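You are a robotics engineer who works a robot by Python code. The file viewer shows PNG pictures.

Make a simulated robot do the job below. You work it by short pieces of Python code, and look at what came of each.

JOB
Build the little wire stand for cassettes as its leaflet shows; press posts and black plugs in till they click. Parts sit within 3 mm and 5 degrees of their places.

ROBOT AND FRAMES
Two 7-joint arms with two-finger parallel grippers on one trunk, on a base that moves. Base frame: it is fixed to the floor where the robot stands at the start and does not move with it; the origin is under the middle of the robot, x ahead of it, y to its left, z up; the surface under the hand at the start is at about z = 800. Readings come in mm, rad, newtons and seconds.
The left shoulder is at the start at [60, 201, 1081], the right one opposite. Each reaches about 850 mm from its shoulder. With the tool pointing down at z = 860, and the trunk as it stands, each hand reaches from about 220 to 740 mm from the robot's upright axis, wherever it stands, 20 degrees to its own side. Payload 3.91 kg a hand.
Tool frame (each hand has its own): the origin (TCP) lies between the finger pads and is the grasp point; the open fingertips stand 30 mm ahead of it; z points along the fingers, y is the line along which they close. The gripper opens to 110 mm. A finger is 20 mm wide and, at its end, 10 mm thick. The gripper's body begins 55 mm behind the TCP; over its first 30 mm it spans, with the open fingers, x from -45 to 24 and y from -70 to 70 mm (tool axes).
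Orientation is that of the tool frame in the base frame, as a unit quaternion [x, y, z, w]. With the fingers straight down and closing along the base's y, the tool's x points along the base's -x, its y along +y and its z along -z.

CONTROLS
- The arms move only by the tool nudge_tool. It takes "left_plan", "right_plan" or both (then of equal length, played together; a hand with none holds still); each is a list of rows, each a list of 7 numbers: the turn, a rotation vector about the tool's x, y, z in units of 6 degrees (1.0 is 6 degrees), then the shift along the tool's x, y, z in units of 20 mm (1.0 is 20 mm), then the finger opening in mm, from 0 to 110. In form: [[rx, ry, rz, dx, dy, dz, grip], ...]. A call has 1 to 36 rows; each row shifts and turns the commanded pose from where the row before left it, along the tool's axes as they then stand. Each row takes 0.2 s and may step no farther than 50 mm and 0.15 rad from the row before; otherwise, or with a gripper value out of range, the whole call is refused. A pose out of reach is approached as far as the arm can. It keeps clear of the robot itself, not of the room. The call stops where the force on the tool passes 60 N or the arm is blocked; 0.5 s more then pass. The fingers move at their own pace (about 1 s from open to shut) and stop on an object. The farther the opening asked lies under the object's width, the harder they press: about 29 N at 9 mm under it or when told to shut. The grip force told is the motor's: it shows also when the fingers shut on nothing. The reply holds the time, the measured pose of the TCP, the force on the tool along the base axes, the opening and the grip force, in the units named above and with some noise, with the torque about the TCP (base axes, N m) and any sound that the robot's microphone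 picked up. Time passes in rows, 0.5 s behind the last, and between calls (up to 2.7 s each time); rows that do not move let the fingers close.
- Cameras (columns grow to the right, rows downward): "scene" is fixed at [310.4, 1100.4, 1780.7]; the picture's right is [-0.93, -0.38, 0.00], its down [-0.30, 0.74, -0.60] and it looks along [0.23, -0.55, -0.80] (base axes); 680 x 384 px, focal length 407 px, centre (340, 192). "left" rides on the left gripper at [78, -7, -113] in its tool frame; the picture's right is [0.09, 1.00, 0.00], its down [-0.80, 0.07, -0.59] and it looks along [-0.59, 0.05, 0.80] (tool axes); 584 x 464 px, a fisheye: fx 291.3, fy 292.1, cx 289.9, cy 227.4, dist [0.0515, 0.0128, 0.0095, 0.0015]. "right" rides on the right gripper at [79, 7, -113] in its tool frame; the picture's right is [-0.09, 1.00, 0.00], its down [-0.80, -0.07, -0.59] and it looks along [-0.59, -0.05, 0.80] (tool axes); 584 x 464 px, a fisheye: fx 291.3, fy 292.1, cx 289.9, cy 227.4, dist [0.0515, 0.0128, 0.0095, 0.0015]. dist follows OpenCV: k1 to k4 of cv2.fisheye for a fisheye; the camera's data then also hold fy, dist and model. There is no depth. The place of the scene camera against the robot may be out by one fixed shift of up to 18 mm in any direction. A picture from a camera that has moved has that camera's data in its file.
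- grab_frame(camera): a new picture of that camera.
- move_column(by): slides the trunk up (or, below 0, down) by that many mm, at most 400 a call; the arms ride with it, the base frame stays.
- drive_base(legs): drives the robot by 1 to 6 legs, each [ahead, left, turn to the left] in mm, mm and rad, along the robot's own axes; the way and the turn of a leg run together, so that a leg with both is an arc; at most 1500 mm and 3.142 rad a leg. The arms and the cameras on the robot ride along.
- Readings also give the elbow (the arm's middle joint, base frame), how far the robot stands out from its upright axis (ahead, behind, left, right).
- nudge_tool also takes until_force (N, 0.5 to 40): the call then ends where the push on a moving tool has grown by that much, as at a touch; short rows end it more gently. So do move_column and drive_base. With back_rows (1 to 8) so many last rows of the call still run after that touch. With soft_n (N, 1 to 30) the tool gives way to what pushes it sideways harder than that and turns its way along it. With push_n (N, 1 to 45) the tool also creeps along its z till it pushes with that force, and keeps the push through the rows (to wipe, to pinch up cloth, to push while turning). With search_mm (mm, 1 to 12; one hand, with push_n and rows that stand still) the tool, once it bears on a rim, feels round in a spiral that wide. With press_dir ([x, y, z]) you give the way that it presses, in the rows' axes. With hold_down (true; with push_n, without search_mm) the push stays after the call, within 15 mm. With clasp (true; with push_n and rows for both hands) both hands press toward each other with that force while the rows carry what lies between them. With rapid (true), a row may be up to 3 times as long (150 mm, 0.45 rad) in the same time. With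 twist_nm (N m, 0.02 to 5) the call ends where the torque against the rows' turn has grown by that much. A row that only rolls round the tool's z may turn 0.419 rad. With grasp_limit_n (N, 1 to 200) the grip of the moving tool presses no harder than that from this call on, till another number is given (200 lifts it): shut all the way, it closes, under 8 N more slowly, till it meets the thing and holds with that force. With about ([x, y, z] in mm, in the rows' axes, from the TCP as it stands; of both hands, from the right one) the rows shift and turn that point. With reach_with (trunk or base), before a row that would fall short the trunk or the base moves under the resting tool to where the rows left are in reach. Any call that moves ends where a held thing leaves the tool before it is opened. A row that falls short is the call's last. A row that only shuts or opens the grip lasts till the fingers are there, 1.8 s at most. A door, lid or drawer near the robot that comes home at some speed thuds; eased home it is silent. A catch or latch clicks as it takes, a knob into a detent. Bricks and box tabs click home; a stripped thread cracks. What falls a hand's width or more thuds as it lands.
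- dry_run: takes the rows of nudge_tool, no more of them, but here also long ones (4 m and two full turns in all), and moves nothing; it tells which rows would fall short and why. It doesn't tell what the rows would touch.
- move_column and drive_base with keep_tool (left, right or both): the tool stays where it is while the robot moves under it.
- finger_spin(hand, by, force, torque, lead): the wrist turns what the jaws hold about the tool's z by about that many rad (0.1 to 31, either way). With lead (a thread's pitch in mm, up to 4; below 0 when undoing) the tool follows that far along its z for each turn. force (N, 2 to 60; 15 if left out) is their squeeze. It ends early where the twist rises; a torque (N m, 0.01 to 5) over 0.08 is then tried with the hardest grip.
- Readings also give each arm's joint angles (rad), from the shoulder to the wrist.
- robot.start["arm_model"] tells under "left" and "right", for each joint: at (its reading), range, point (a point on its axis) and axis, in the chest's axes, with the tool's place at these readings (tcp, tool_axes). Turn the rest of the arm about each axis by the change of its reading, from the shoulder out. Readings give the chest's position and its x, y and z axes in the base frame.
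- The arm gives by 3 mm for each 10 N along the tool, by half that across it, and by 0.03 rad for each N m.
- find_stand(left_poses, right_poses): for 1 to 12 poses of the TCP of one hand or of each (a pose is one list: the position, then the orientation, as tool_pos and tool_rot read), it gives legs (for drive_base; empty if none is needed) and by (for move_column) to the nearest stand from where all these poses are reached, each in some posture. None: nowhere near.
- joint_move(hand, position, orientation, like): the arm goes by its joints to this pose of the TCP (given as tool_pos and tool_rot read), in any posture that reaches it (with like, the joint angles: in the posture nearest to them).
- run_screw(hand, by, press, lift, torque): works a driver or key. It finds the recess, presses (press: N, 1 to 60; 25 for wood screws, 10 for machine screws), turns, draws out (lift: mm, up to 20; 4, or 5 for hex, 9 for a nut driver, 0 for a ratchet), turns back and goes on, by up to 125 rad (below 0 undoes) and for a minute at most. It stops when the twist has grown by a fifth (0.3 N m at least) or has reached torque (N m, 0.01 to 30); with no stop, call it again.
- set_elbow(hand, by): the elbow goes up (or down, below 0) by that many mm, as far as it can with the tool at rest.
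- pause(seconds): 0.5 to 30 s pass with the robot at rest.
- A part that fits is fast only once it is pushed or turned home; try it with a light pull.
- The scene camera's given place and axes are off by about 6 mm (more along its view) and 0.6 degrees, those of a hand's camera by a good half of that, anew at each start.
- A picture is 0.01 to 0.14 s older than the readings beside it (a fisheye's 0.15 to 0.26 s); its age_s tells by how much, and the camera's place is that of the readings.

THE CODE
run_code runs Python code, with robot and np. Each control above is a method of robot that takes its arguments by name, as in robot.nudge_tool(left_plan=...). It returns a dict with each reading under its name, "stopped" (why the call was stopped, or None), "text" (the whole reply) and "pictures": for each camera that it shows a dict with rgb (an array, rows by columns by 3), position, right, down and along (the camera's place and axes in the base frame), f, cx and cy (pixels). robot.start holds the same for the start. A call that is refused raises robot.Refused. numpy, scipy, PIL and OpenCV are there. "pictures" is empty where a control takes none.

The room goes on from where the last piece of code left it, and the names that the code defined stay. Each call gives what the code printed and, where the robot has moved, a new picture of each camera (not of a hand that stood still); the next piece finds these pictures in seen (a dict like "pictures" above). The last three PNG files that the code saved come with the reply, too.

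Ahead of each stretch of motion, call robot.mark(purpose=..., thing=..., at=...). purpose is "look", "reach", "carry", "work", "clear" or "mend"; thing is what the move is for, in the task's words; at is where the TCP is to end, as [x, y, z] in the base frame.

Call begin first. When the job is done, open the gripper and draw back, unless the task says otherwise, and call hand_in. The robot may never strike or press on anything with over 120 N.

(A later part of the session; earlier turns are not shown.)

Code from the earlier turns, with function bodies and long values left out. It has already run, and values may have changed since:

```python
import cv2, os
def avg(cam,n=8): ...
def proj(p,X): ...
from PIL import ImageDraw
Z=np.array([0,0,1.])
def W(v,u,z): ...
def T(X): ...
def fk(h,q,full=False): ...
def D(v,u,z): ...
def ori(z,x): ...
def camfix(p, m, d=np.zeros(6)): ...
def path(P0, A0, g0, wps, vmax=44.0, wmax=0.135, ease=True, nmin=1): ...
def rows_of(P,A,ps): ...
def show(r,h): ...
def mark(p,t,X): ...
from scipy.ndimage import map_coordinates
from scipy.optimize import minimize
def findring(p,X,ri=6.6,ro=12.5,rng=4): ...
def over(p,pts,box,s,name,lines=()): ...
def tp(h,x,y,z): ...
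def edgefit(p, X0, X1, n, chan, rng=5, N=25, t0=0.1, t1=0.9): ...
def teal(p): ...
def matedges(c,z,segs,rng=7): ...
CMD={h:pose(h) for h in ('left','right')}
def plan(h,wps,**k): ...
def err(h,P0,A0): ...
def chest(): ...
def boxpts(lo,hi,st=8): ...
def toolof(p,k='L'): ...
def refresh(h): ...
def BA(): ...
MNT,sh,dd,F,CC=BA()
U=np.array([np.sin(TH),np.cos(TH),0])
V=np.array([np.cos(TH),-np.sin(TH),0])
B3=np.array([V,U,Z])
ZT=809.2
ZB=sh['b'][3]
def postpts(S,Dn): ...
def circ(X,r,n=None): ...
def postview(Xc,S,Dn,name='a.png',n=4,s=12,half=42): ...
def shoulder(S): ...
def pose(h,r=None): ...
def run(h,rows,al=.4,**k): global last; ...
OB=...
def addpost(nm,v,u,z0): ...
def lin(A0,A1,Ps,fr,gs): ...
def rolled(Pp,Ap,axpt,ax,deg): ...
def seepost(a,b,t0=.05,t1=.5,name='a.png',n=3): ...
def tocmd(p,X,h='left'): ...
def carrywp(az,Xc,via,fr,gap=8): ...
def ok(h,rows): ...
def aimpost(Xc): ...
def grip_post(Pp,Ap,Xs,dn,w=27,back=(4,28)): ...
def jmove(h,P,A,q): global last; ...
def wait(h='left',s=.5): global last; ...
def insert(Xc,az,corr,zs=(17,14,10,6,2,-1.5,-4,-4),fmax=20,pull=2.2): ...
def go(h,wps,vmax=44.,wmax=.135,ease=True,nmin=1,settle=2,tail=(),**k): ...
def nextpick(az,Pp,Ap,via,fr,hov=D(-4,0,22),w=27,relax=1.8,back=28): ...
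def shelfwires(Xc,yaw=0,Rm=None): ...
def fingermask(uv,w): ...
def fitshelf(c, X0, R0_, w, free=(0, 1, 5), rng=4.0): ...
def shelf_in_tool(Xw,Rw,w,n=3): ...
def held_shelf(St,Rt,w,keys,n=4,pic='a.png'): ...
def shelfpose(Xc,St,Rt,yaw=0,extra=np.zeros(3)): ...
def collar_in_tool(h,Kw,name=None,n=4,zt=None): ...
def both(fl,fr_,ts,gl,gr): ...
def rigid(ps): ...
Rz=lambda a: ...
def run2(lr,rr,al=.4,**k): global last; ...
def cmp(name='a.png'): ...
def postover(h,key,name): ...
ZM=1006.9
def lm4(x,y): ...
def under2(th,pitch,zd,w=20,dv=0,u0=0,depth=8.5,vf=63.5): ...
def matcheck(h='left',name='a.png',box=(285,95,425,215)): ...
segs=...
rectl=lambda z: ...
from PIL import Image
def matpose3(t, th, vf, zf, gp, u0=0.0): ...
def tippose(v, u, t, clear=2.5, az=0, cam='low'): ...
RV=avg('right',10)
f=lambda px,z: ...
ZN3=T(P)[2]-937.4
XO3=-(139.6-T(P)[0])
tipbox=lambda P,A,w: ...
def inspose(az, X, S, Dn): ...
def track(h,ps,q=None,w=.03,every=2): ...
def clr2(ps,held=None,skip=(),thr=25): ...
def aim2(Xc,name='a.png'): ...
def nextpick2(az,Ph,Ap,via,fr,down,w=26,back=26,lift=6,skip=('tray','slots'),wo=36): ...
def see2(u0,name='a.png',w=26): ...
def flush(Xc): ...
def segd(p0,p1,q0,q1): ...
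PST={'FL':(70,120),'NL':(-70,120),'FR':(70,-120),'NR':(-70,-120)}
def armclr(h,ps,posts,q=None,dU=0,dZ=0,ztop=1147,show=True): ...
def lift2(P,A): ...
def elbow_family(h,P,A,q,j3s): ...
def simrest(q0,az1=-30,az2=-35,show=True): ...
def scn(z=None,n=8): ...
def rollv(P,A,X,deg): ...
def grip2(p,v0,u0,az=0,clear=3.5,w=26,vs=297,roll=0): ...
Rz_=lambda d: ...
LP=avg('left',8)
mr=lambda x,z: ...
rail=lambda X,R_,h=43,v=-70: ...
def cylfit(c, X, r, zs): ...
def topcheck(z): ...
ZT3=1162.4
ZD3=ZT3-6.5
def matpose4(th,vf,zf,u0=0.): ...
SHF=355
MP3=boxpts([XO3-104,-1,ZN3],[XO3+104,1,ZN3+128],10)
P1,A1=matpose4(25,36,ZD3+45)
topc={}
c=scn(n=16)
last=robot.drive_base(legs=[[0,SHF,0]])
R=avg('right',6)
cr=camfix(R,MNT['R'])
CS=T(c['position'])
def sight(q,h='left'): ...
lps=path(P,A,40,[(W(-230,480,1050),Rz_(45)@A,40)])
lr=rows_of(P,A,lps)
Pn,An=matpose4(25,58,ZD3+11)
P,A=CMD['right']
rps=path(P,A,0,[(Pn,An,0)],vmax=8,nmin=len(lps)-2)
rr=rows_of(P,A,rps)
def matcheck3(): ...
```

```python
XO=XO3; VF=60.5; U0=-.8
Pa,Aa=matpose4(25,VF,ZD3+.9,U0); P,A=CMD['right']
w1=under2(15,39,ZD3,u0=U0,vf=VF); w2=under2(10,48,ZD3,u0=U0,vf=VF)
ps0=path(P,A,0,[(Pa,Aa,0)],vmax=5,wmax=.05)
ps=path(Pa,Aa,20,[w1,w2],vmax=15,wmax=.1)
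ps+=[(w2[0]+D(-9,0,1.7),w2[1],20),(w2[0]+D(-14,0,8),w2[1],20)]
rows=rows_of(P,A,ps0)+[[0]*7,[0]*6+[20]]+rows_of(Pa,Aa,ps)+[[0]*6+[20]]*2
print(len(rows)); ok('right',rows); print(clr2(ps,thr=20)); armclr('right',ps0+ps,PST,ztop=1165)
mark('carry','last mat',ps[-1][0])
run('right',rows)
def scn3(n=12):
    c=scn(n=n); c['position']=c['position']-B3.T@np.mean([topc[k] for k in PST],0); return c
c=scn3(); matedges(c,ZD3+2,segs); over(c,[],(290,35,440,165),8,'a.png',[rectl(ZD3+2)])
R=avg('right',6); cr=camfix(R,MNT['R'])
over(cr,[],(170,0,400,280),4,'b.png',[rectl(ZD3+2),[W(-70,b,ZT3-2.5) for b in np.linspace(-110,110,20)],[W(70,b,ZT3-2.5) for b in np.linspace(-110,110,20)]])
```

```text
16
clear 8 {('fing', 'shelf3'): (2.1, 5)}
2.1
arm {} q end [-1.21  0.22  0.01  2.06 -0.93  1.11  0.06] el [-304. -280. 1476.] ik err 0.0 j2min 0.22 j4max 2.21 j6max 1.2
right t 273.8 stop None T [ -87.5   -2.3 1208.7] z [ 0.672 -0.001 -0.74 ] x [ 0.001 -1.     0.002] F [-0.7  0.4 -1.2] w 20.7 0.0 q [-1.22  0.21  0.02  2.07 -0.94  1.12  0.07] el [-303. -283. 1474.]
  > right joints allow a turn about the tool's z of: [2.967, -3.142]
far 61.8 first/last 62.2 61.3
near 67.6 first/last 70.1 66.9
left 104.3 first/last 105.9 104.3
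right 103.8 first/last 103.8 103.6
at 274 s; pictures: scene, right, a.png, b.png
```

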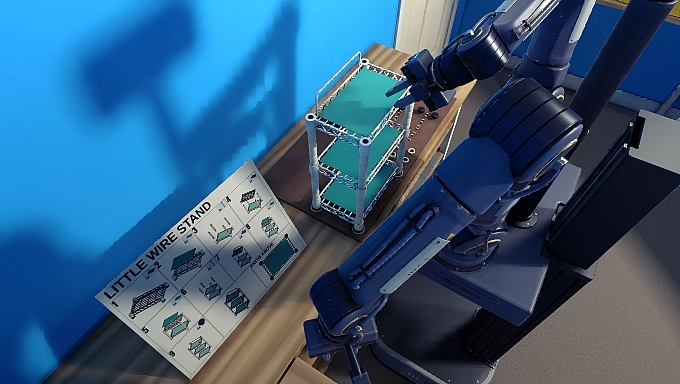

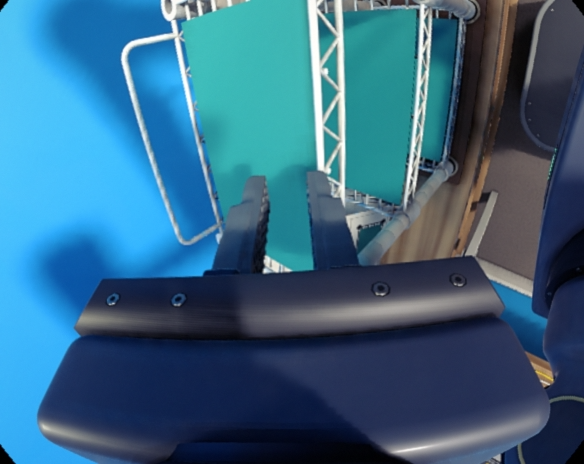

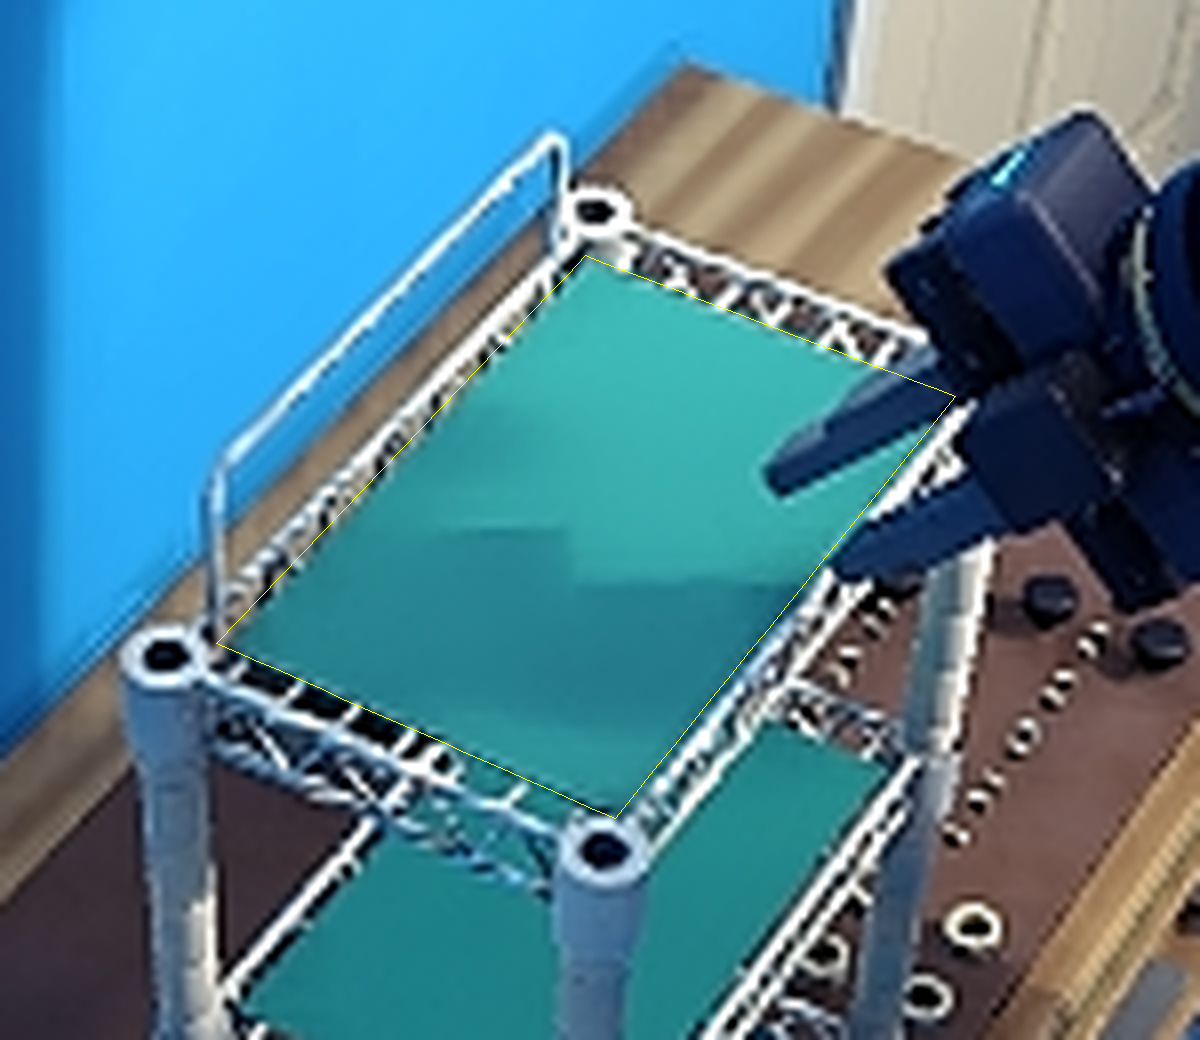

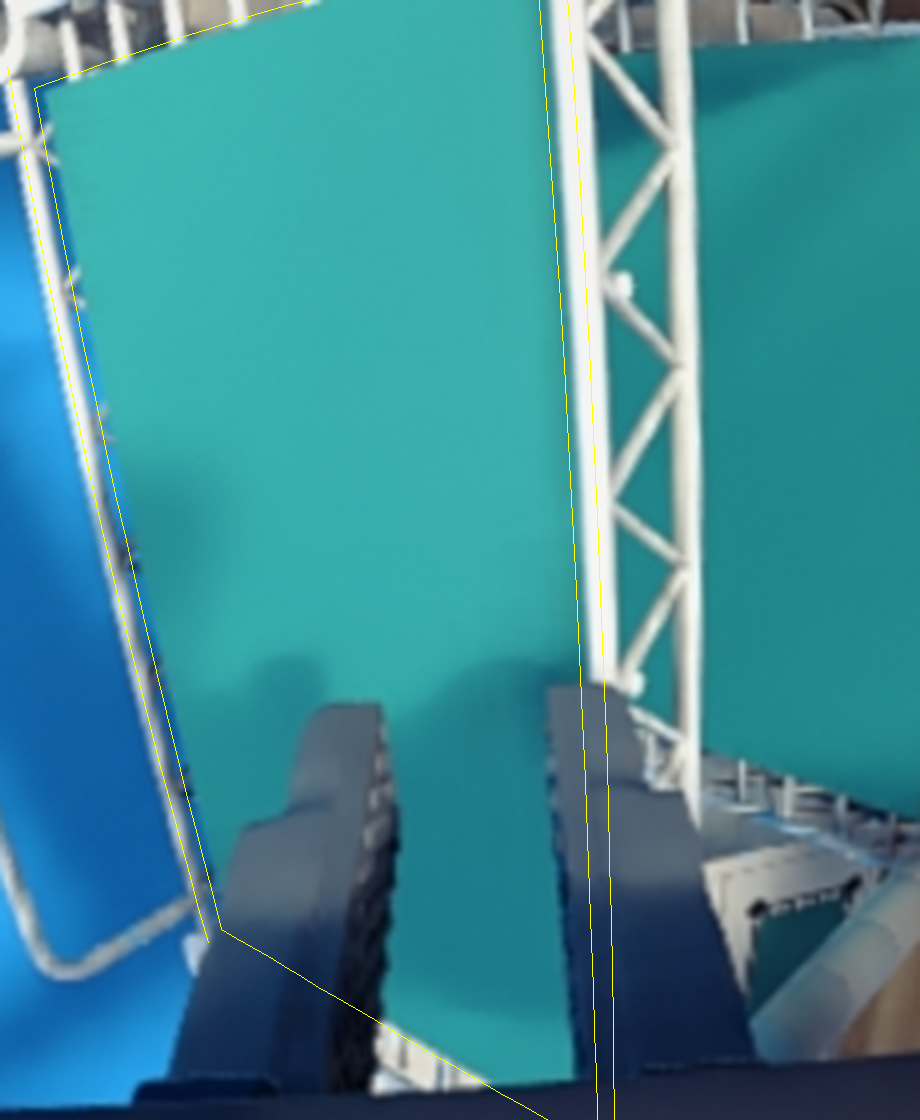

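```python
P,A=CMD['right']; off=A@np.array([0,20,30.])
P1=W(-50,0,ZD3+2+4.5)-off
mark('mend','last mat',P1+D(2.4,0,-5))
rows=plan('right',[(P+D(15,1,-1),A,20),(P1,A,20)],vmax=14,wmax=.1); ok('right',rows); run('right',rows)
P,A=CMD['right']
rows=rows_of(P,A,[(P+D(0,0,-2.*i),A,20) for i in range(1,6)])
r=run('right',rows,until_force=2.,al=1.); print(T(tp('right',0,20,30)))
assert r['stopped']
P,A=CMD['right']
rows=rows_of(P,A,[(P+D(0,0,-.8),A,20),(P+D(1.2,0,-.8),A,20),(P+D(2.4,0,-.8),A,20)])+[[0]*6+[20]]*2
r=run('right',rows); print(last['right_mean force'])
c=scn3(); matedges(c,ZD3+2,segs); over(c,[],(290,35,440,165),8,'a.png',[rectl(ZD3+2)])
R=avg('right',6); cr=camfix(R,MNT['R'])
over(cr,[],(170,0,400,280),4,'b.png',[rectl(ZD3+2),[W(-70,b,ZT3-2.5) for b in np.linspace(-110,110,20)],[W(70,b,ZT3-2.5) for b in np.linspace(-110,110,20)]])
```

```text
right t 274.9 stop None T [ -54.9   -0.2 1197.3] z [ 0.672 -0.001 -0.74 ] x [ 0.001 -1.     0.003] F [-0.   0.6 -0.4] w 20.7 0.1 q [-1.15  0.26 -0.02  2.05 -0.98  1.03  0.04] el [-292. -269. 1476.]
  > right joints allow a turn about the tool's z of: [2.967, -3.142]
right t 276.4 stop stopped in row 5 (right hand): the force on the tool changed by as much as was asked; the commanded pose now lies on the row's line, as far along as the tool got T [ -54.9   -1.3 1192.3] z [ 0.673 -0.003 -0.74 ] x [ 0.001 -1.     0.005] F [-0. -1.  1.] w 20.5 0.1 q [-1.15  0.27 -0.02  2.06 -0.99  1.02  0.06] el [-292. -267. 1476.]
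  > right joints allow a turn about the tool's z of: [2.967, -3.142]
  > stopped in row 5 (right hand): the force on the tool changed by as much as was asked; the commanded pose now lies on the row's line, as far along as the tool got
[ -49.529   -1.462 1156.657]
right t 277.4 stop None T [ -54.    -1.1 1192.2] z [ 0.673 -0.001 -0.74 ] x [ 0.001 -1.     0.002] F [-1.8  0.7  2.3] w 20.5 0.1 q [-1.14  0.27 -0.02  2.05 -0.99  1.02  0.05] el [-291. -269. 1478.]
  > right joints allow a turn about the tool's z of: [2.967, -3.142]
[-0.76, 0.3, 1.99]
far 63.3 first/last 63.7 62.7
near 66.8 first/last 63.0 66.8
left 104.8 first/last 103.5 104.8
right 102.8 first/last 102.6 103.2
at 277 s; pictures: scene, right, a.png, b.png
```

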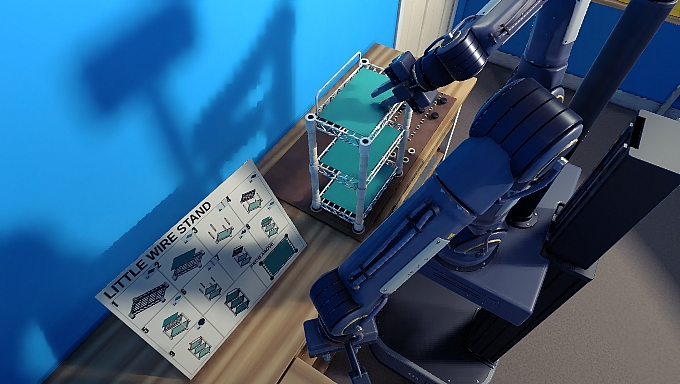

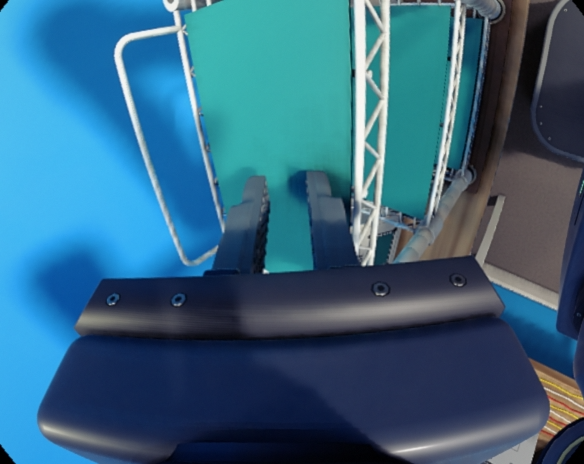

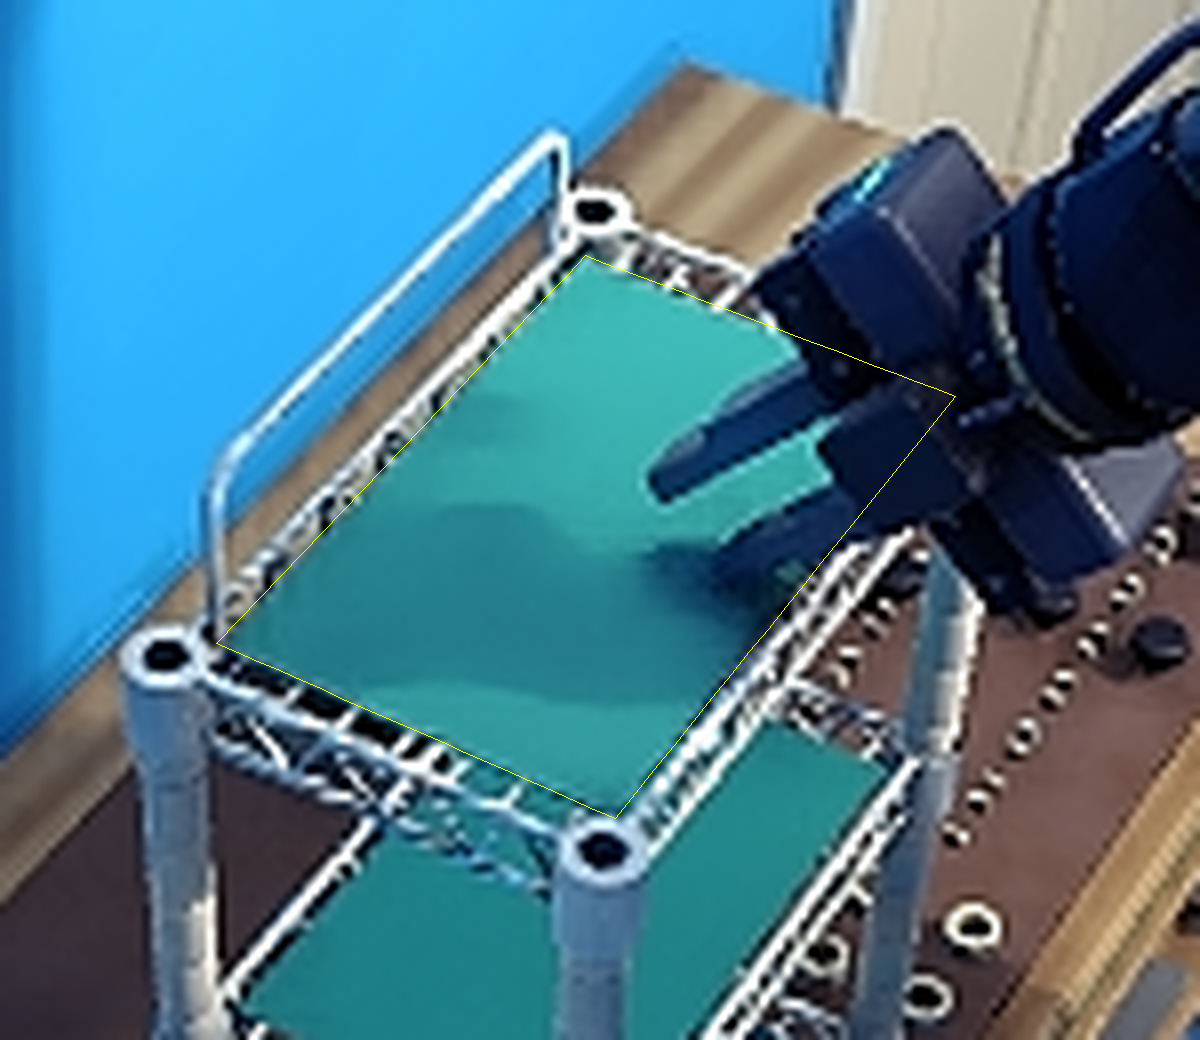

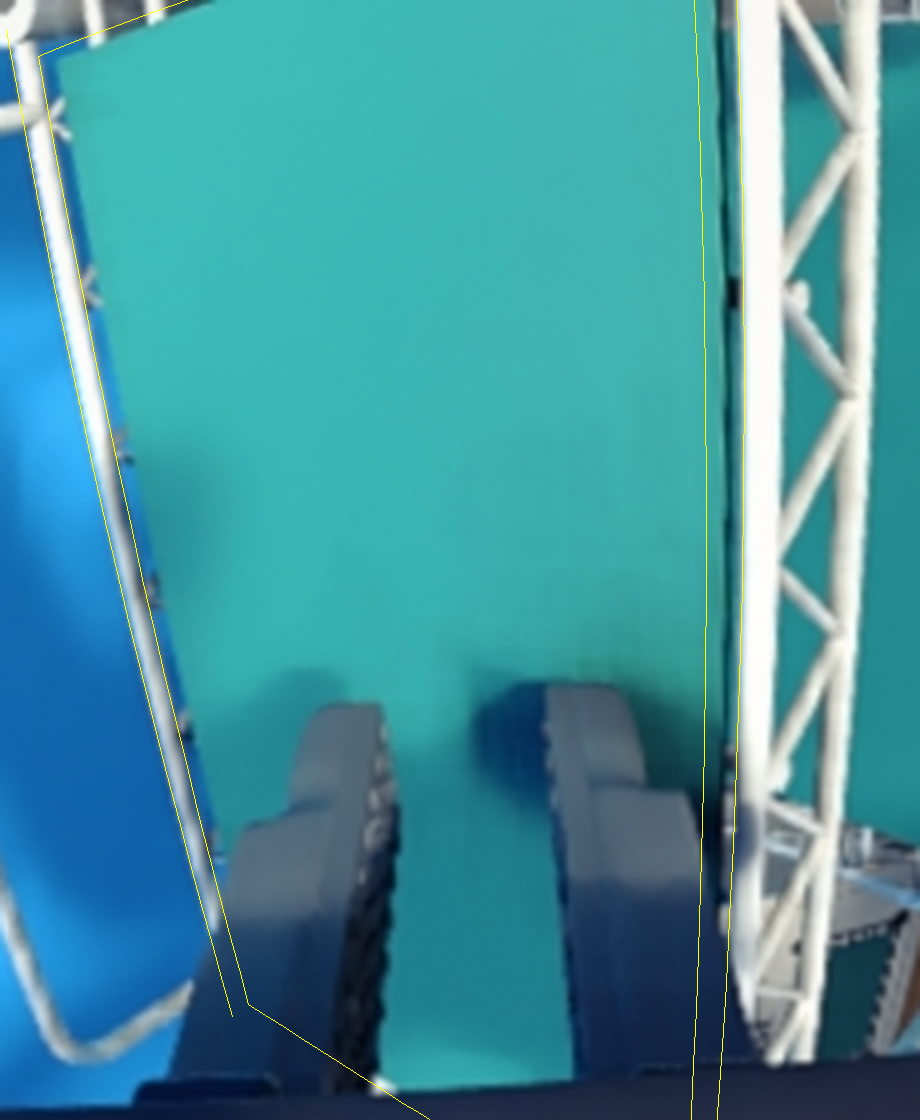

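```python
c=scn(n=16); c0=camfix(c,MNT['S']) if False else c
PL={k:T(F[k]) for k in F if k.startswith('plug')}; print(PL)
S=avg('scene',16); c=camfix(S,MNT['S'])
over(c,[],(385,85,455,130),14,'a.png',[circ(W(v[0],v[1],825),12.5) for v in PL.values()])
cr=camfix(RV,MNT['R']); over(cr,[],(60,0,180,90),9,'b.png',[circ(W(v[0],v[1],z),12.5) for v in PL.values() for z in(825,820)])
Apl=ori(-Z,-U)
P,A=CMD['right']
for yaw in (0,-40,-90):
  Ap=Rz_(yaw)@Apl; Ph=W(PL['plug4'][0],PL['plug4'][1],885)
  ps=path(P,A,20,[(P+D(-1,0,14),A,22)]+lin(A,Ap,[W(-45,-130,1225),W(-10,-290,1160),W(35,-375,1000),Ph],[.3,.7,.95,1],[30,36,36,36]))
  print(yaw,len(ps),clr2(ps[1:],thr=30,skip=('plug4',))); q=armclr('right',ps,PST,ztop=1165)
  ps=path(Ph,Ap,0,lin(Ap,Apl,[W(45,-330,1080),W(30,-200,1225),W(20,0,1262),W(70,120,1230),W(70,120,1195)],[.2,.5,.8,1,1],[0]*5)); clr2(ps,thr=30,skip=('plug4',)); q=armclr('right',ps,PST,q,ztop=1165)
```

```text
{'plug1': array([ -61.073, -496.327,  824.413]), 'plug2': array([ -67.699, -409.011,  824.414]), 'plug3': array([ -15.005, -409.729,  824.41 ]), 'plug4': array([  48.823, -387.096,  824.4  ])}
clear 15 {('fing', 'shelf3'): (19.6, 0)}
0 16 19.6
arm {} q end [ 0.05  0.79 -0.48  1.77  0.02  0.51 -1.98] el [ -91. -327. 1362.] ik err 0.0 j2min -0.15 j4max 2.06 j6max 1.12
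clear 19 {('fing', 'rail3'): (6.0, 16), ('fing', 'shelf3'): (2.0, 18), ('fing', 'FL2'): (18.1, 18)}
arm {} q end [-0.94  0.97 -0.31  0.86 -0.    1.58 -0.85] el [-164.  -87. 1398.] ik err 0.0 j2min 0.24 j4max 1.8 j6max 1.69
clear 15 {('fing', 'shelf3'): (19.0, 0)}
-40 16 19.0
arm {} q end [ 0.07  0.78 -0.47  1.77 -0.    0.51 -1.26] el [ -92. -330. 1362.] ik err 0.0 j2min -0.13 j4max 2.05 j6max 1.17
clear 19 {('fing', 'rail3'): (6.0, 16), ('fing', 'shelf3'): (2.0, 18), ('fing', 'FL2'): (18.1, 18)}
arm {} q end [-0.87  0.96 -0.15  0.86 -0.12  1.58 -0.79] el [-151. -100. 1397.] ik err 0.0 j2min 0.23 j4max 1.8 j6max 1.7
clear 17 {('fing', 'shelf3'): (16.1, 0)}
-90 18 16.1
arm {} q end [ 0.07  0.78 -0.45  1.77 -0.02  0.51 -0.37] el [ -93. -332. 1362.] ik err 0.0 j2min -0.09 j4max 2.04 j6max 1.23
clear 19 {('fing', 'rail3'): (4.3, 16), ('fing', 'shelf3'): (2.0, 18), ('fing', 'FL2'): (18.1, 18)}
arm {} q end [-0.81  0.95  0.01  0.86 -0.25  1.59 -0.73] el [-138. -112. 1394.] ik err 0.0 j2min 0.22 j4max 1.8 j6max 1.71
at 277 s; pictures: a.png, b.png
```

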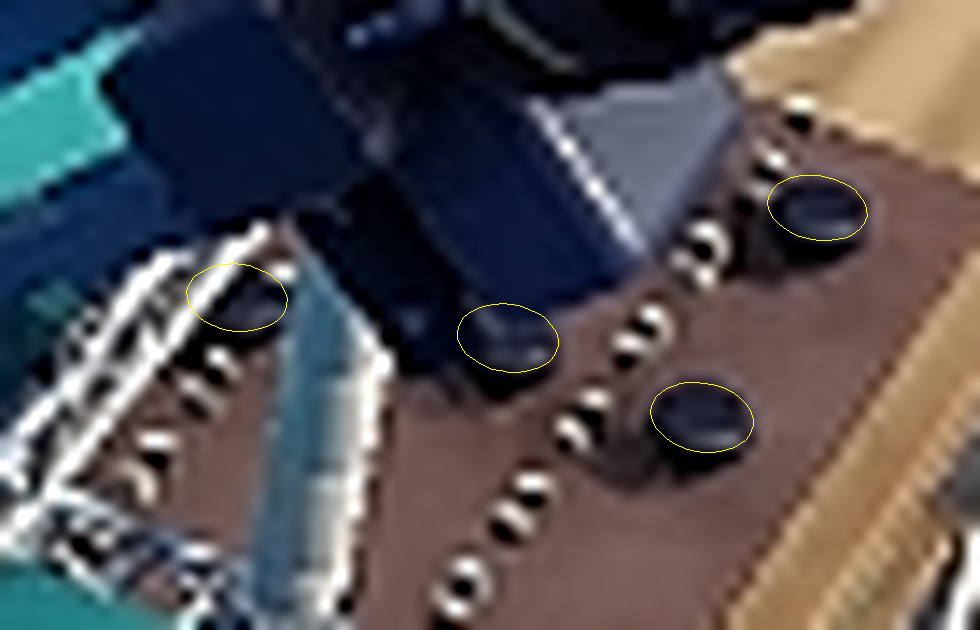

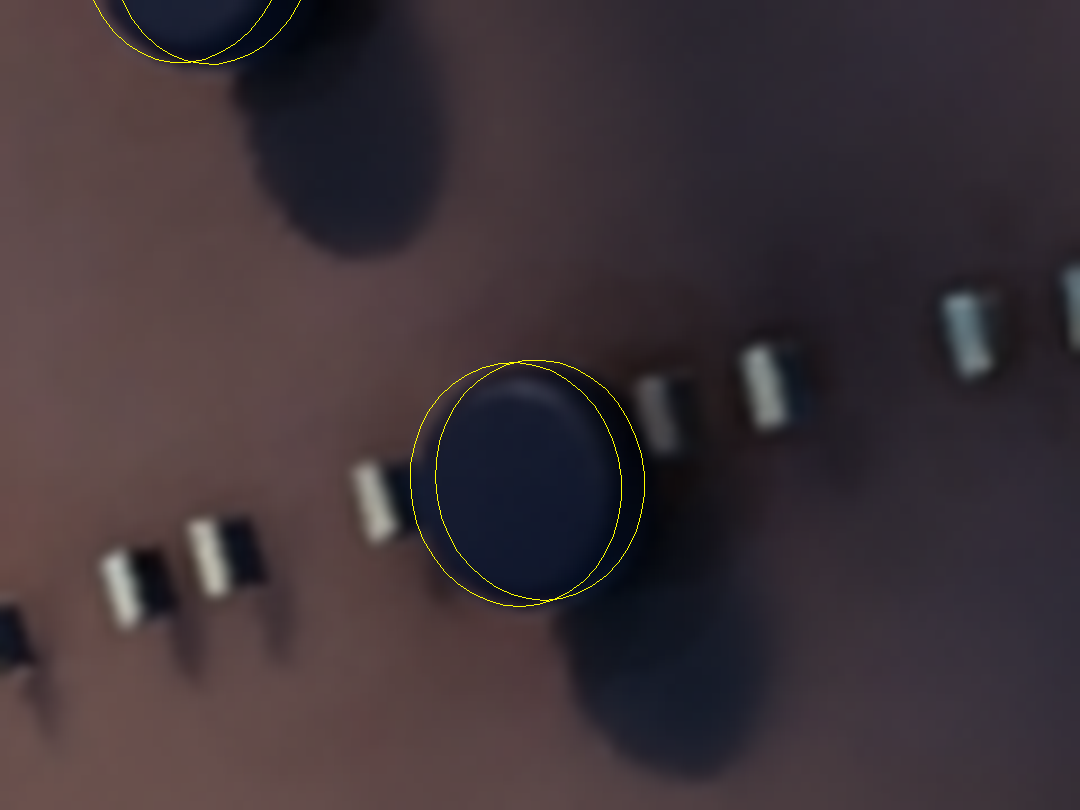

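```python
def plugpose(k,yaw,z=878): return W(PL[k][0],PL[k][1],z),Rz_(yaw)@Apl
Ph,Ap=plugpose('plug4',-15); P,A=CMD['right']
wp=[(P+D(-1,0,14),A,22)]+lin(A,Ap,[W(-45,-130,1228),W(-10,-290,1160),W(35,-375,1000),Ph],[.3,.7,.95,1],[30,36,36,36])
assert clr2(path(P,A,20,wp)[1:],thr=30,skip=('plug4',))>12
mark('reach','black plug 1',Ph-Z*28)
go('right',wp)
R=avg('right',8); cr=camfix(R,MNT['R']); X=W(*PL['plug4'][:2],825); uv=proj(cr,X).round().astype(int)
over(cr,[],(uv[0]-50,uv[1]-45,uv[0]+50,uv[1]+45),11,'a.png',[circ(X,12.5),circ(X-Z*5,12.5),circ(W(*PL['plug4'][:2],ZT),6)])
im=np.clip((R['rgb'].astype(float)/255)**.5*255*1.3,0,255).astype('uint8'); Image.fromarray(im[uv[1]-45:uv[1]+45,uv[0]-50:uv[0]+50]).resize((1100,990),Image.LANCZOS).save('b.png')
```

```text
clear 15 {('fing', 'shelf3'): (21.7, 0)}
right t 281.8 stop None T [  48.2 -385.   876.5] z [ 0.001  0.008 -1.   ] x [-0.258 -0.966 -0.008] F [ 0.   1.1 -0.8] w 36.1 0.1 q [ 0.04  0.81 -0.51  1.78  0.09  0.49 -1.78] el [ -87. -323. 1360.]
  > right joints allow a turn about the tool's z of: [5.585, -2.094]
  err [-0.6  2.1 -1.5] [ 0.45 -0.06  0.05]
at 282 s; pictures: scene, right, a.png, b.png
```

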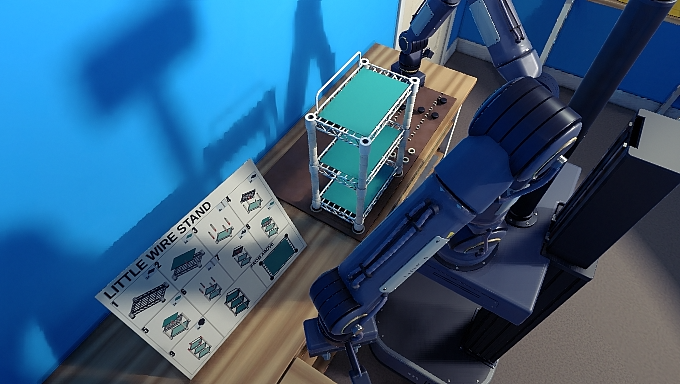

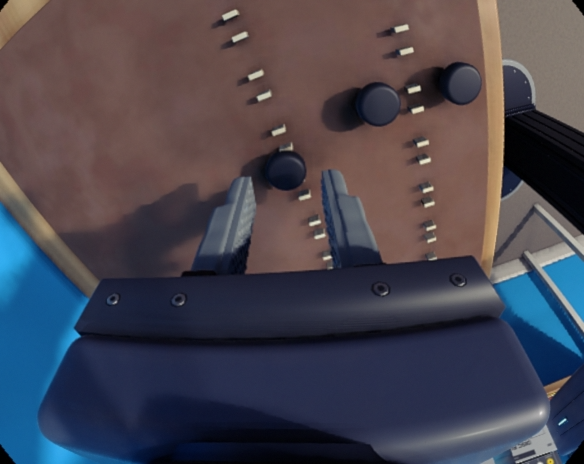

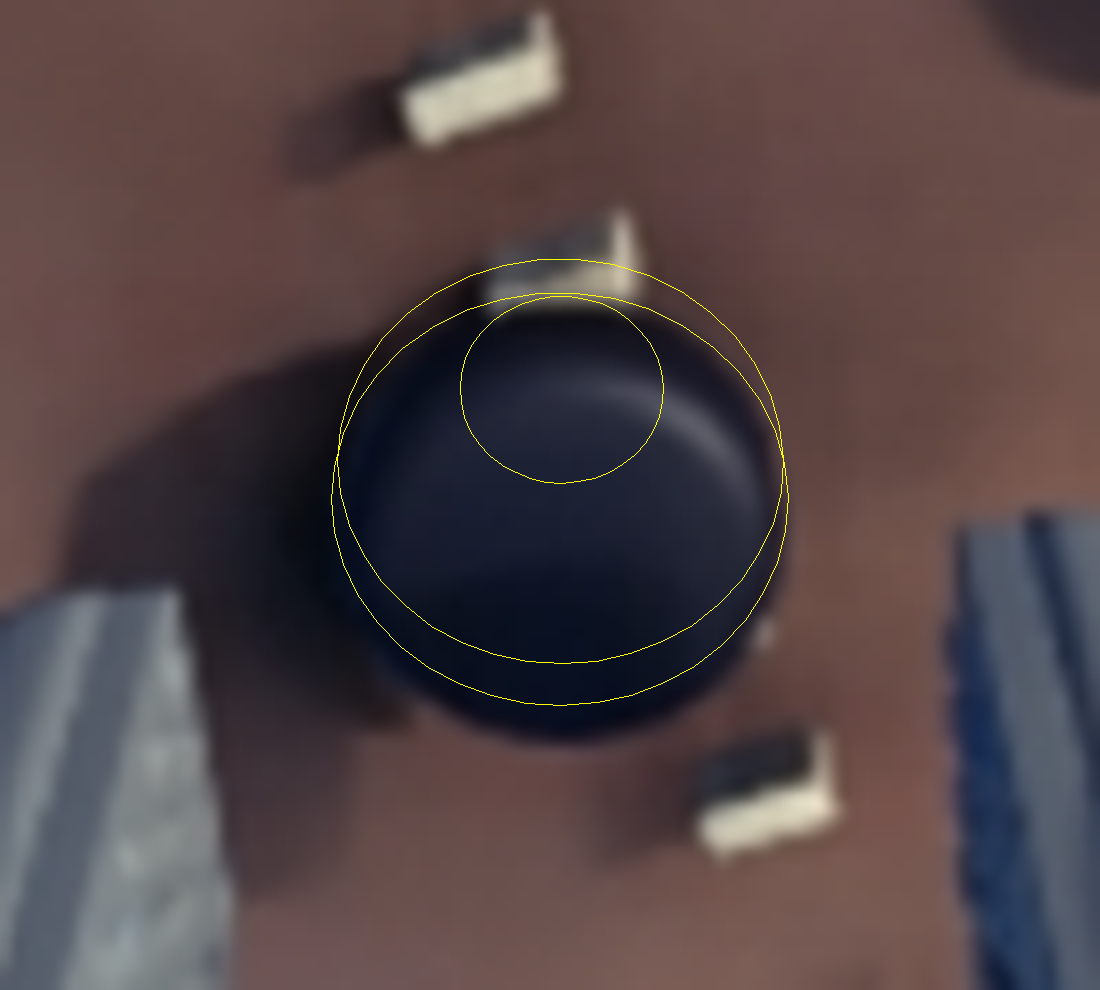

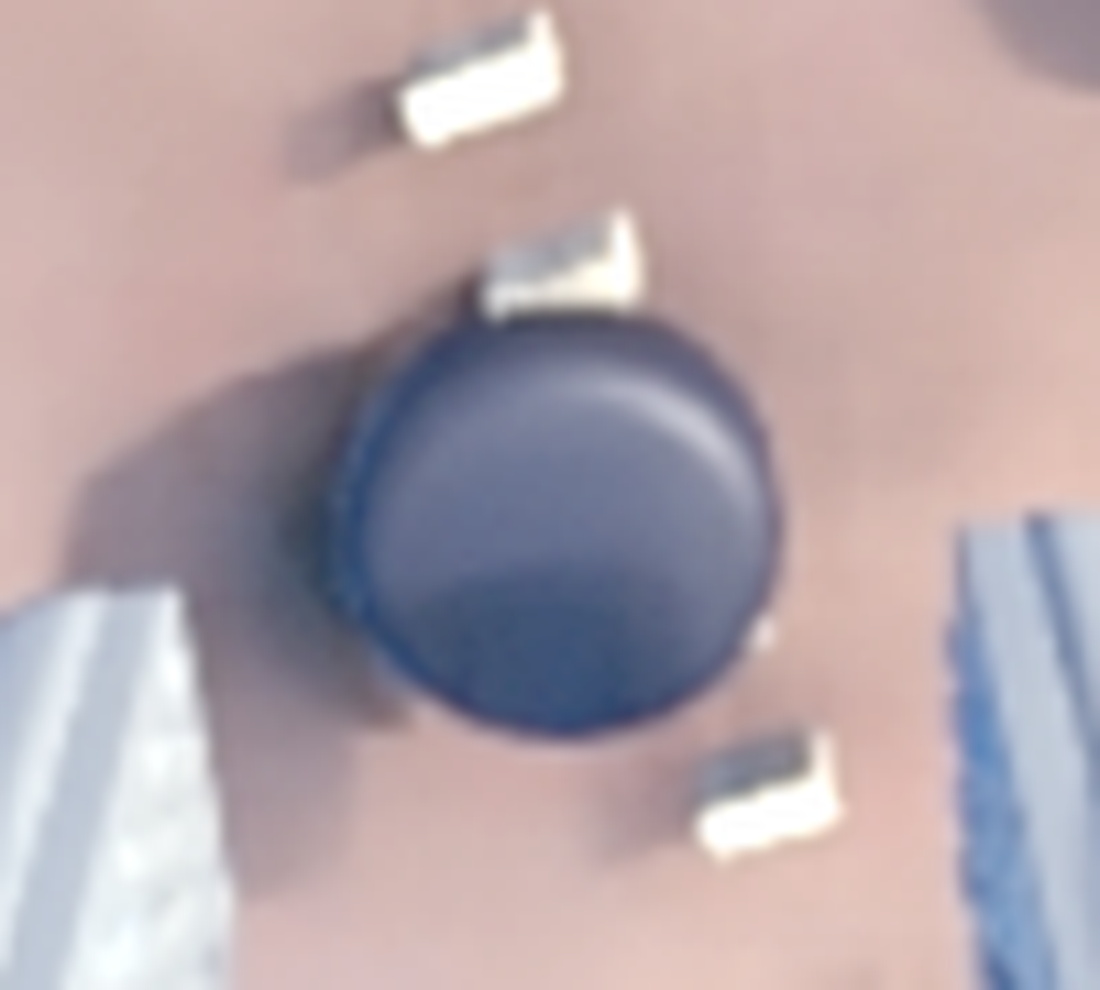

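```python
RP=R
def plugedge(c,X,n=48):
    # silhouette points round the plug: bluish head against the reddish tray
    im=cv2.GaussianBlur(c['rgb'].astype(np.float32),(0,0),.6); uv0=proj(c,X); rp=np.linalg.norm(proj(c,circ(X,12.5)[0])-uv0); rp=max(np.linalg.norm(proj(c,np.array(circ(X,12.5)))-uv0,axis=1)); out=[]
    for a in np.linspace(0,2*np.pi,n,endpoint=False):
        d=np.array([np.cos(a),np.sin(a)]); s=np.arange(.45*rp,1.5*rp,.1); q=uv0+s[:,None]*d
        Rr=map_coordinates(im[...,0],[q[:,1],q[:,0]],order=1); Bb=map_coordinates(im[...,2],[q[:,1],q[:,0]],order=1)
        g=np.gradient(Rr-.6*Bb); i=g.argmax()
        if 3<i<len(s)-3 and Rr[min(i+25,len(s)-1)]<140 and g[i]>.35: out.append(q[i])
    return np.array(out)
def silh(c,v,u,z0,z1,r,ch=1.2):
    t=np.linspace(0,2*np.pi,60); X=np.vstack([W(v,u,z)+rr*(np.outer(np.cos(t),V)+np.outer(np.sin(t),U)) for z,rr in [(z0,r),(z1-ch*1.5,r),(z1-.45*ch,r-.45*ch),(z1,r-ch*1.5)]])
    return cv2.convexHull(proj(c,X).astype(np.float32))
def sres(h,pts): return np.array([cv2.pointPolygonTest(h,(float(a),float(b)),True) for a,b in pts])
views=[(camfix(RP,MNT['R']),k) for k in('plug4','plug3','plug1')]+[(camfix(RV,MNT['R']),'plug4')]+[(camfix(LP,MNT['L']),k) for k in ('plug1',)]
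E=[plugedge(c_,W(*PL[k][:2],826)) for c_,k in views]; print([len(e) for e in E])
ks=['plug4','plug3','plug1']
def f(x): return np.concatenate([sres(silh(c_,*x[3+2*ks.index(k):5+2*ks.index(k)],x[0],x[1],x[2]),e) for (c_,k),e in zip(views,E) if len(e)])
x0=np.r_[821,827,12.5,np.concatenate([PL[k][:2] for k in ks])]
s=minimize(lambda x:np.sqrt(f(x)**2+.1).sum(),x0,method='Powell',options=dict(xtol=.02,ftol=1e-5)); print(s.x.round(1),np.median(np.abs(f(s.x))))
tiles=[]
for (c_,k),e in zip(views,E):
    uv=proj(c_,W(*PL[k][:2],826)).round().astype(int); hs=30 if k!='plug1' or c_ is views[2][0] else 15; sc=360/(2*hs)
    im=np.clip((c_['rgb'].astype(float)/255)**.5*255*1.3,0,255).astype('uint8'); x0_,y0_=uv[0]-hs,max(uv[1]-hs,0)
    I=Image.fromarray(im[y0_:y0_+2*hs,x0_:x0_+2*hs]).resize((360,360),Image.LANCZOS); d=ImageDraw.Draw(I)
    h=silh(c_,*s.x[3+2*ks.index(k):5+2*ks.index(k)],*s.x[:3])[:,0]; d.line([tuple((a-[x0_,y0_]+.5)*sc) for a in list(h)+[h[0]]],fill=(255,255,0))
    for a in e: b=(a-[x0_,y0_]+.5)*sc; d.ellipse([b[0]-1,b[1]-1,b[0]+1,b[1]+1],fill=(255,0,0))
    tiles.append(np.array(I))
Image.fromarray(np.vstack([np.hstack(tiles[:3]),np.hstack(tiles[3:]+[tiles[0]*0])])).save('a.png')
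```

```text
[38, 38, 0, 41, 40]
[ 819.7  828.8   12.1   49.5 -385.7  -13.7 -407.5  -59.1 -495. ] 0.2978871174407046
at 282 s; pictures: a.png
```

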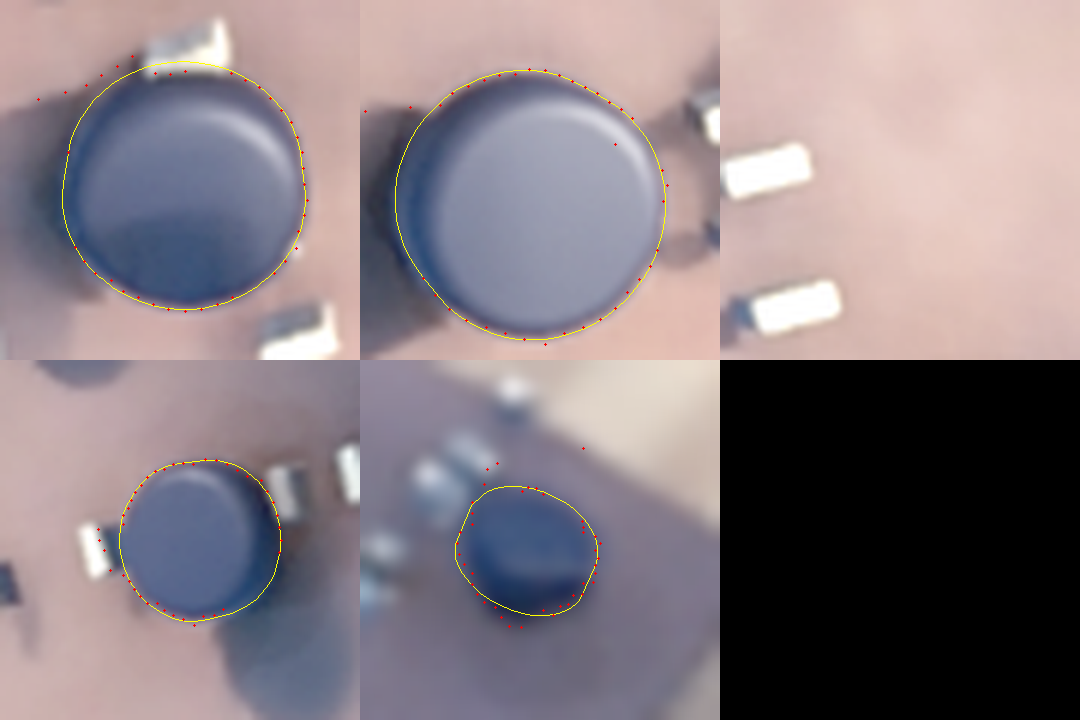

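```python
PZ0,PZ1,PR=820.5,829.,12.1
def plugfit(c,v,u,z0=PZ0,z1=PZ1):
    e=plugedge(c,W(v,u,(z0+z1)/2))
    s=minimize(lambda x:np.log(sres(silh(c,x[0],x[1],z0,z1,PR),e)**2+.3).sum(),[v,u],method='Nelder-Mead',options=dict(initial_simplex=np.array([v,u])+[[0,0],[1,0],[0,1]],xatol=.02))
    return s.x,len(e),np.median(np.abs(sres(silh(c,*s.x,z0,z1,PR),e)))
cr=camfix(RP,MNT['R'])
for k in ('plug4','plug3','plug2'):
    x,n_,md=plugfit(cr,PL[k][0]+1,PL[k][1]+1.5); print(k,x,n_,md); PL[k]=np.r_[x,PZ1]
PL['plug1']=np.array([-60,-495,PZ1])
def gripplug(k,p,Ap,ztip=823.):
    X=tocmd(p,W(PL[k][0],PL[k][1],ztip+30),'right'); P,A=CMD['right']
    ps=path(P,A,36,[(X+Z*12,Ap,34),(X,Ap,33)],vmax=12)
    rows=rows_of(P,A,ps)+[[0]*6+[33]]+[[0]*7]*2; ok('right',rows)
    r=run('right',rows); err('right',X,Ap)
    R=avg('right',6); c=camfix(R,MNT['R']); P,A=toolof(R,'R'); Xp=W(*PL[k][:2],PZ1); uv=proj(c,Xp).round().astype(int)
    c2=dict(c); c2['rgb']=np.clip((R['rgb'].astype(float)/255)**.55*255*1.2,0,255).astype('uint8'); Xt=P+A[:,2]*(T(P)[2]-PZ1)
    over(c2,[],(uv[0]-50,uv[1]-50,uv[0]+50,uv[1]+40),10,'a.png',[circ(Xt-Z*1.8,PR),circ(Xt-Z*(PZ1-PZ0),PR)]); print('head top in tool z',T(P)[2]-PZ1,T(pose('right')[0])[2]-PZ1)
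    return R
Rg=gripplug('plug4',RP,Ap)
```

```text
plug4 [  49.45  -385.801] 40 0.2942512518631272
plug3 [ -13.699 -407.562] 39 0.14176262378201232
plug2 [ -65.16  -407.105] 43 0.14229795032008935
right t 283.8 stop None T [  48.7 -388.1  853.3] z [-0.005 -0.002 -1.   ] x [-0.258 -0.966  0.003] F [-0.3  0.1  0.2] w 22.1 29.1 q [ 0.08  0.87 -0.49  1.75  0.1   0.45 -1.78] el [ -72. -325. 1339.]
  > right joints allow a turn about the tool's z of: [5.585, -2.094]
  err [-0.9 -0.6  0.3] [-0.12  0.31  0.02]
head top in tool z 24.125352997042228 24.312676498521114
at 284 s; pictures: scene, right, a.png
```

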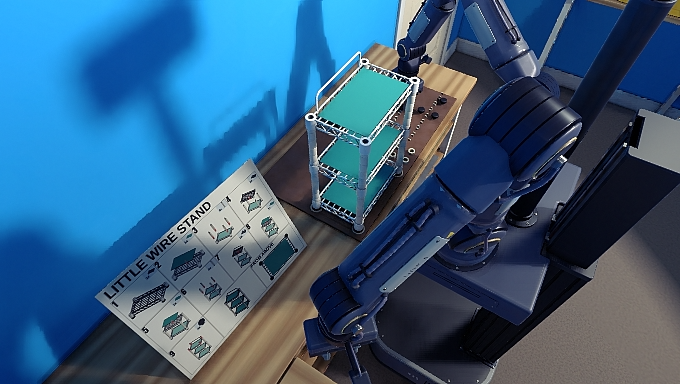

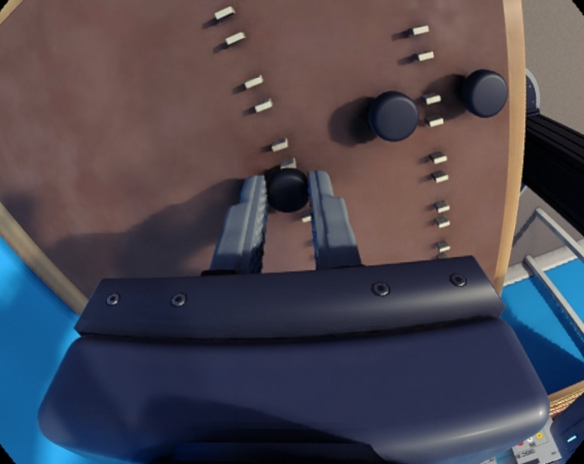

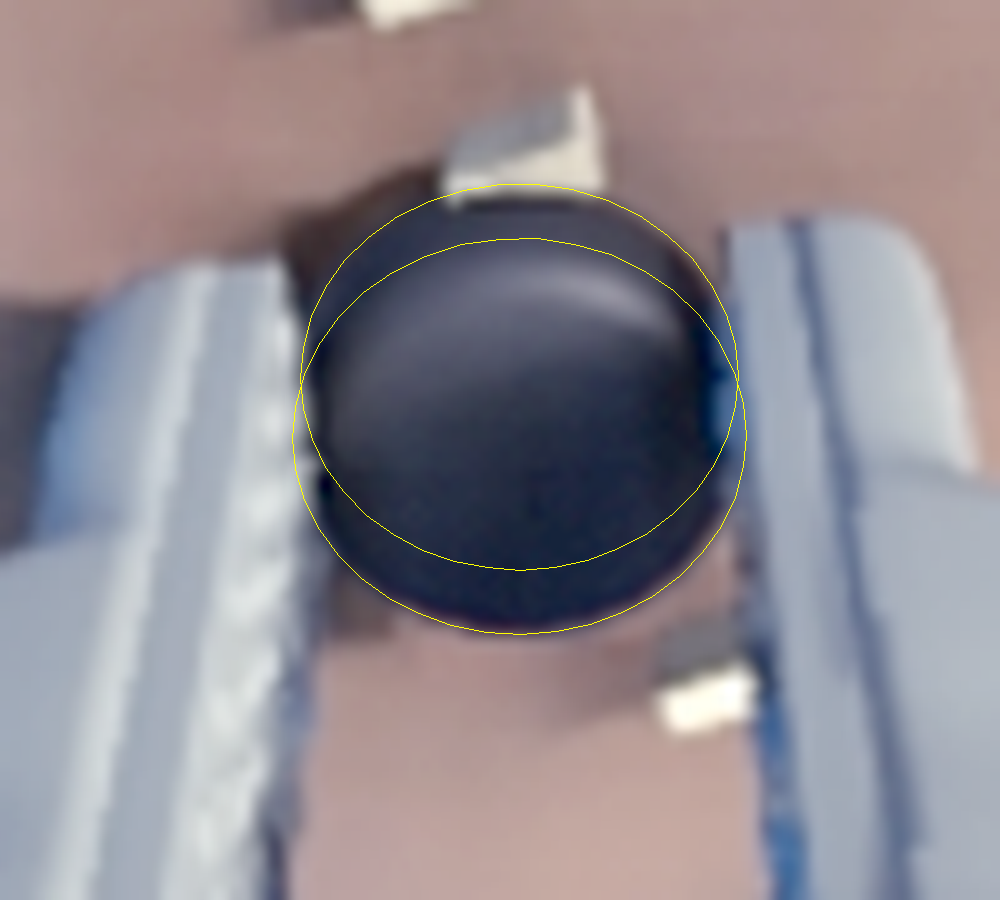

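```python
PLG=np.vstack([boxpts([-12,-12,24],[12,12,33],8),boxpts([-6,-6,33],[6,6,44.2],6)])
def plugcarry(key,via,fr,Aend,gap=6.,skip=()):
    P,A=CMD['right']; Pi=W(*PST[key],ZT3+gap+44.1)
    wp=[(P+Z*22,A,0)]+lin(A,Aend,via+[Pi+Z*13],fr+[1],[0]*(len(via)+1))+[(Pi,Aend,0)]
    ps=path(P,A,0,wp); m=clr2([(a,b,23) for a,b,g in ps[1:-1]],held=PLG,thr=25,skip=('tray',)+tuple(skip)); armclr('right',ps,PST,ztop=1165); return wp,Pi,m
OB.pop('plug4'); 
wp,Pi,m=plugcarry('FL',[W(45,-345,1070),W(25,-205,1225),W(12,0,1250),W(40,108,1243)],[.15,.5,.85,1],Apl); print(m)
assert m>7
mark('carry','black plug 1',Pi)
go('right',wp)
def plugaim(key,name='a.png'):
    R=avg('right',8); c=camfix(R,MNT['R']); P,A=toolof(R,'R'); Xc=W(*PST[key],ZT3); uv=proj(c,Xc+Z*8).round().astype(int)
    c2=dict(c); c2['rgb']=np.clip((R['rgb'].astype(float)/255)**.7*255*1.05,0,255).astype('uint8'); t_=lambda z:P+A[:,2]*z
    over(c2,[],(uv[0]-50,uv[1]-50,uv[0]+50,uv[1]+45),10,name,[circ(t_(26),PR),circ(t_(32.8),PR),circ(Xc,12.5),circ(Xc,6.6)]); print('tip',T(t_(44.1)).round(1))
    for k in PST:
        X0_=W(*PST[k],ZT3); uv=proj(c,X0_)
        if k!=key and 10<uv[0]<574 and 10<uv[1]<260 and (X0_-c['position'])@c['along']>0:
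            X,uv,s_=findring(c,X0_,6.6,12.75); print(k,(T(X)-[*PST[k],ZT3]).round(1),round(s_,2))
    cs=scn3(); uv=proj(cs,Xc+Z*10).round().astype(int)
    over(cs,[],(uv[0]-22,uv[1]-22,uv[0]+22,uv[1]+18),20,'b.png',[circ(Xc,12.5),circ(Xc,6.6),circ(t_(44.1),6),circ(t_(32.8),PR)])
    return R
Ra=plugaim('FL')
```

```text
clear 18 {('fing', 'rail3'): (11.7, 16), ('held', 'rail3'): (8.6, 17), ('held', 'shelf3'): (22.0, 17)}
arm {} q end [-0.94  0.97 -0.32  0.8   0.    1.63 -0.85] el [-163.  -87. 1399.] ik err 0.0 j2min 0.23 j4max 1.8 j6max 1.68
8.6
right t 289.1 stop None T [  72.3  120.  1212.6] z [ 0.002 -0.001 -1.   ] x [-0.004 -1.     0.001] F [ 0.1  0.2 -0.3] w 22.1 28.9 q [-0.94  0.97 -0.33  0.8   0.01  1.63 -0.85] el [-168.  -87. 1399.]
  > right joints allow a turn about the tool's z of: [4.189, -2.269]
  err [2.3 0.  0.1] [-0.07 -0.09 -0.23]
tip [  72.3  120.4 1167.8]
NL [ 1.8 -2.4  0. ] 1.54
at 289 s; pictures: scene, right, a.png, b.png
```

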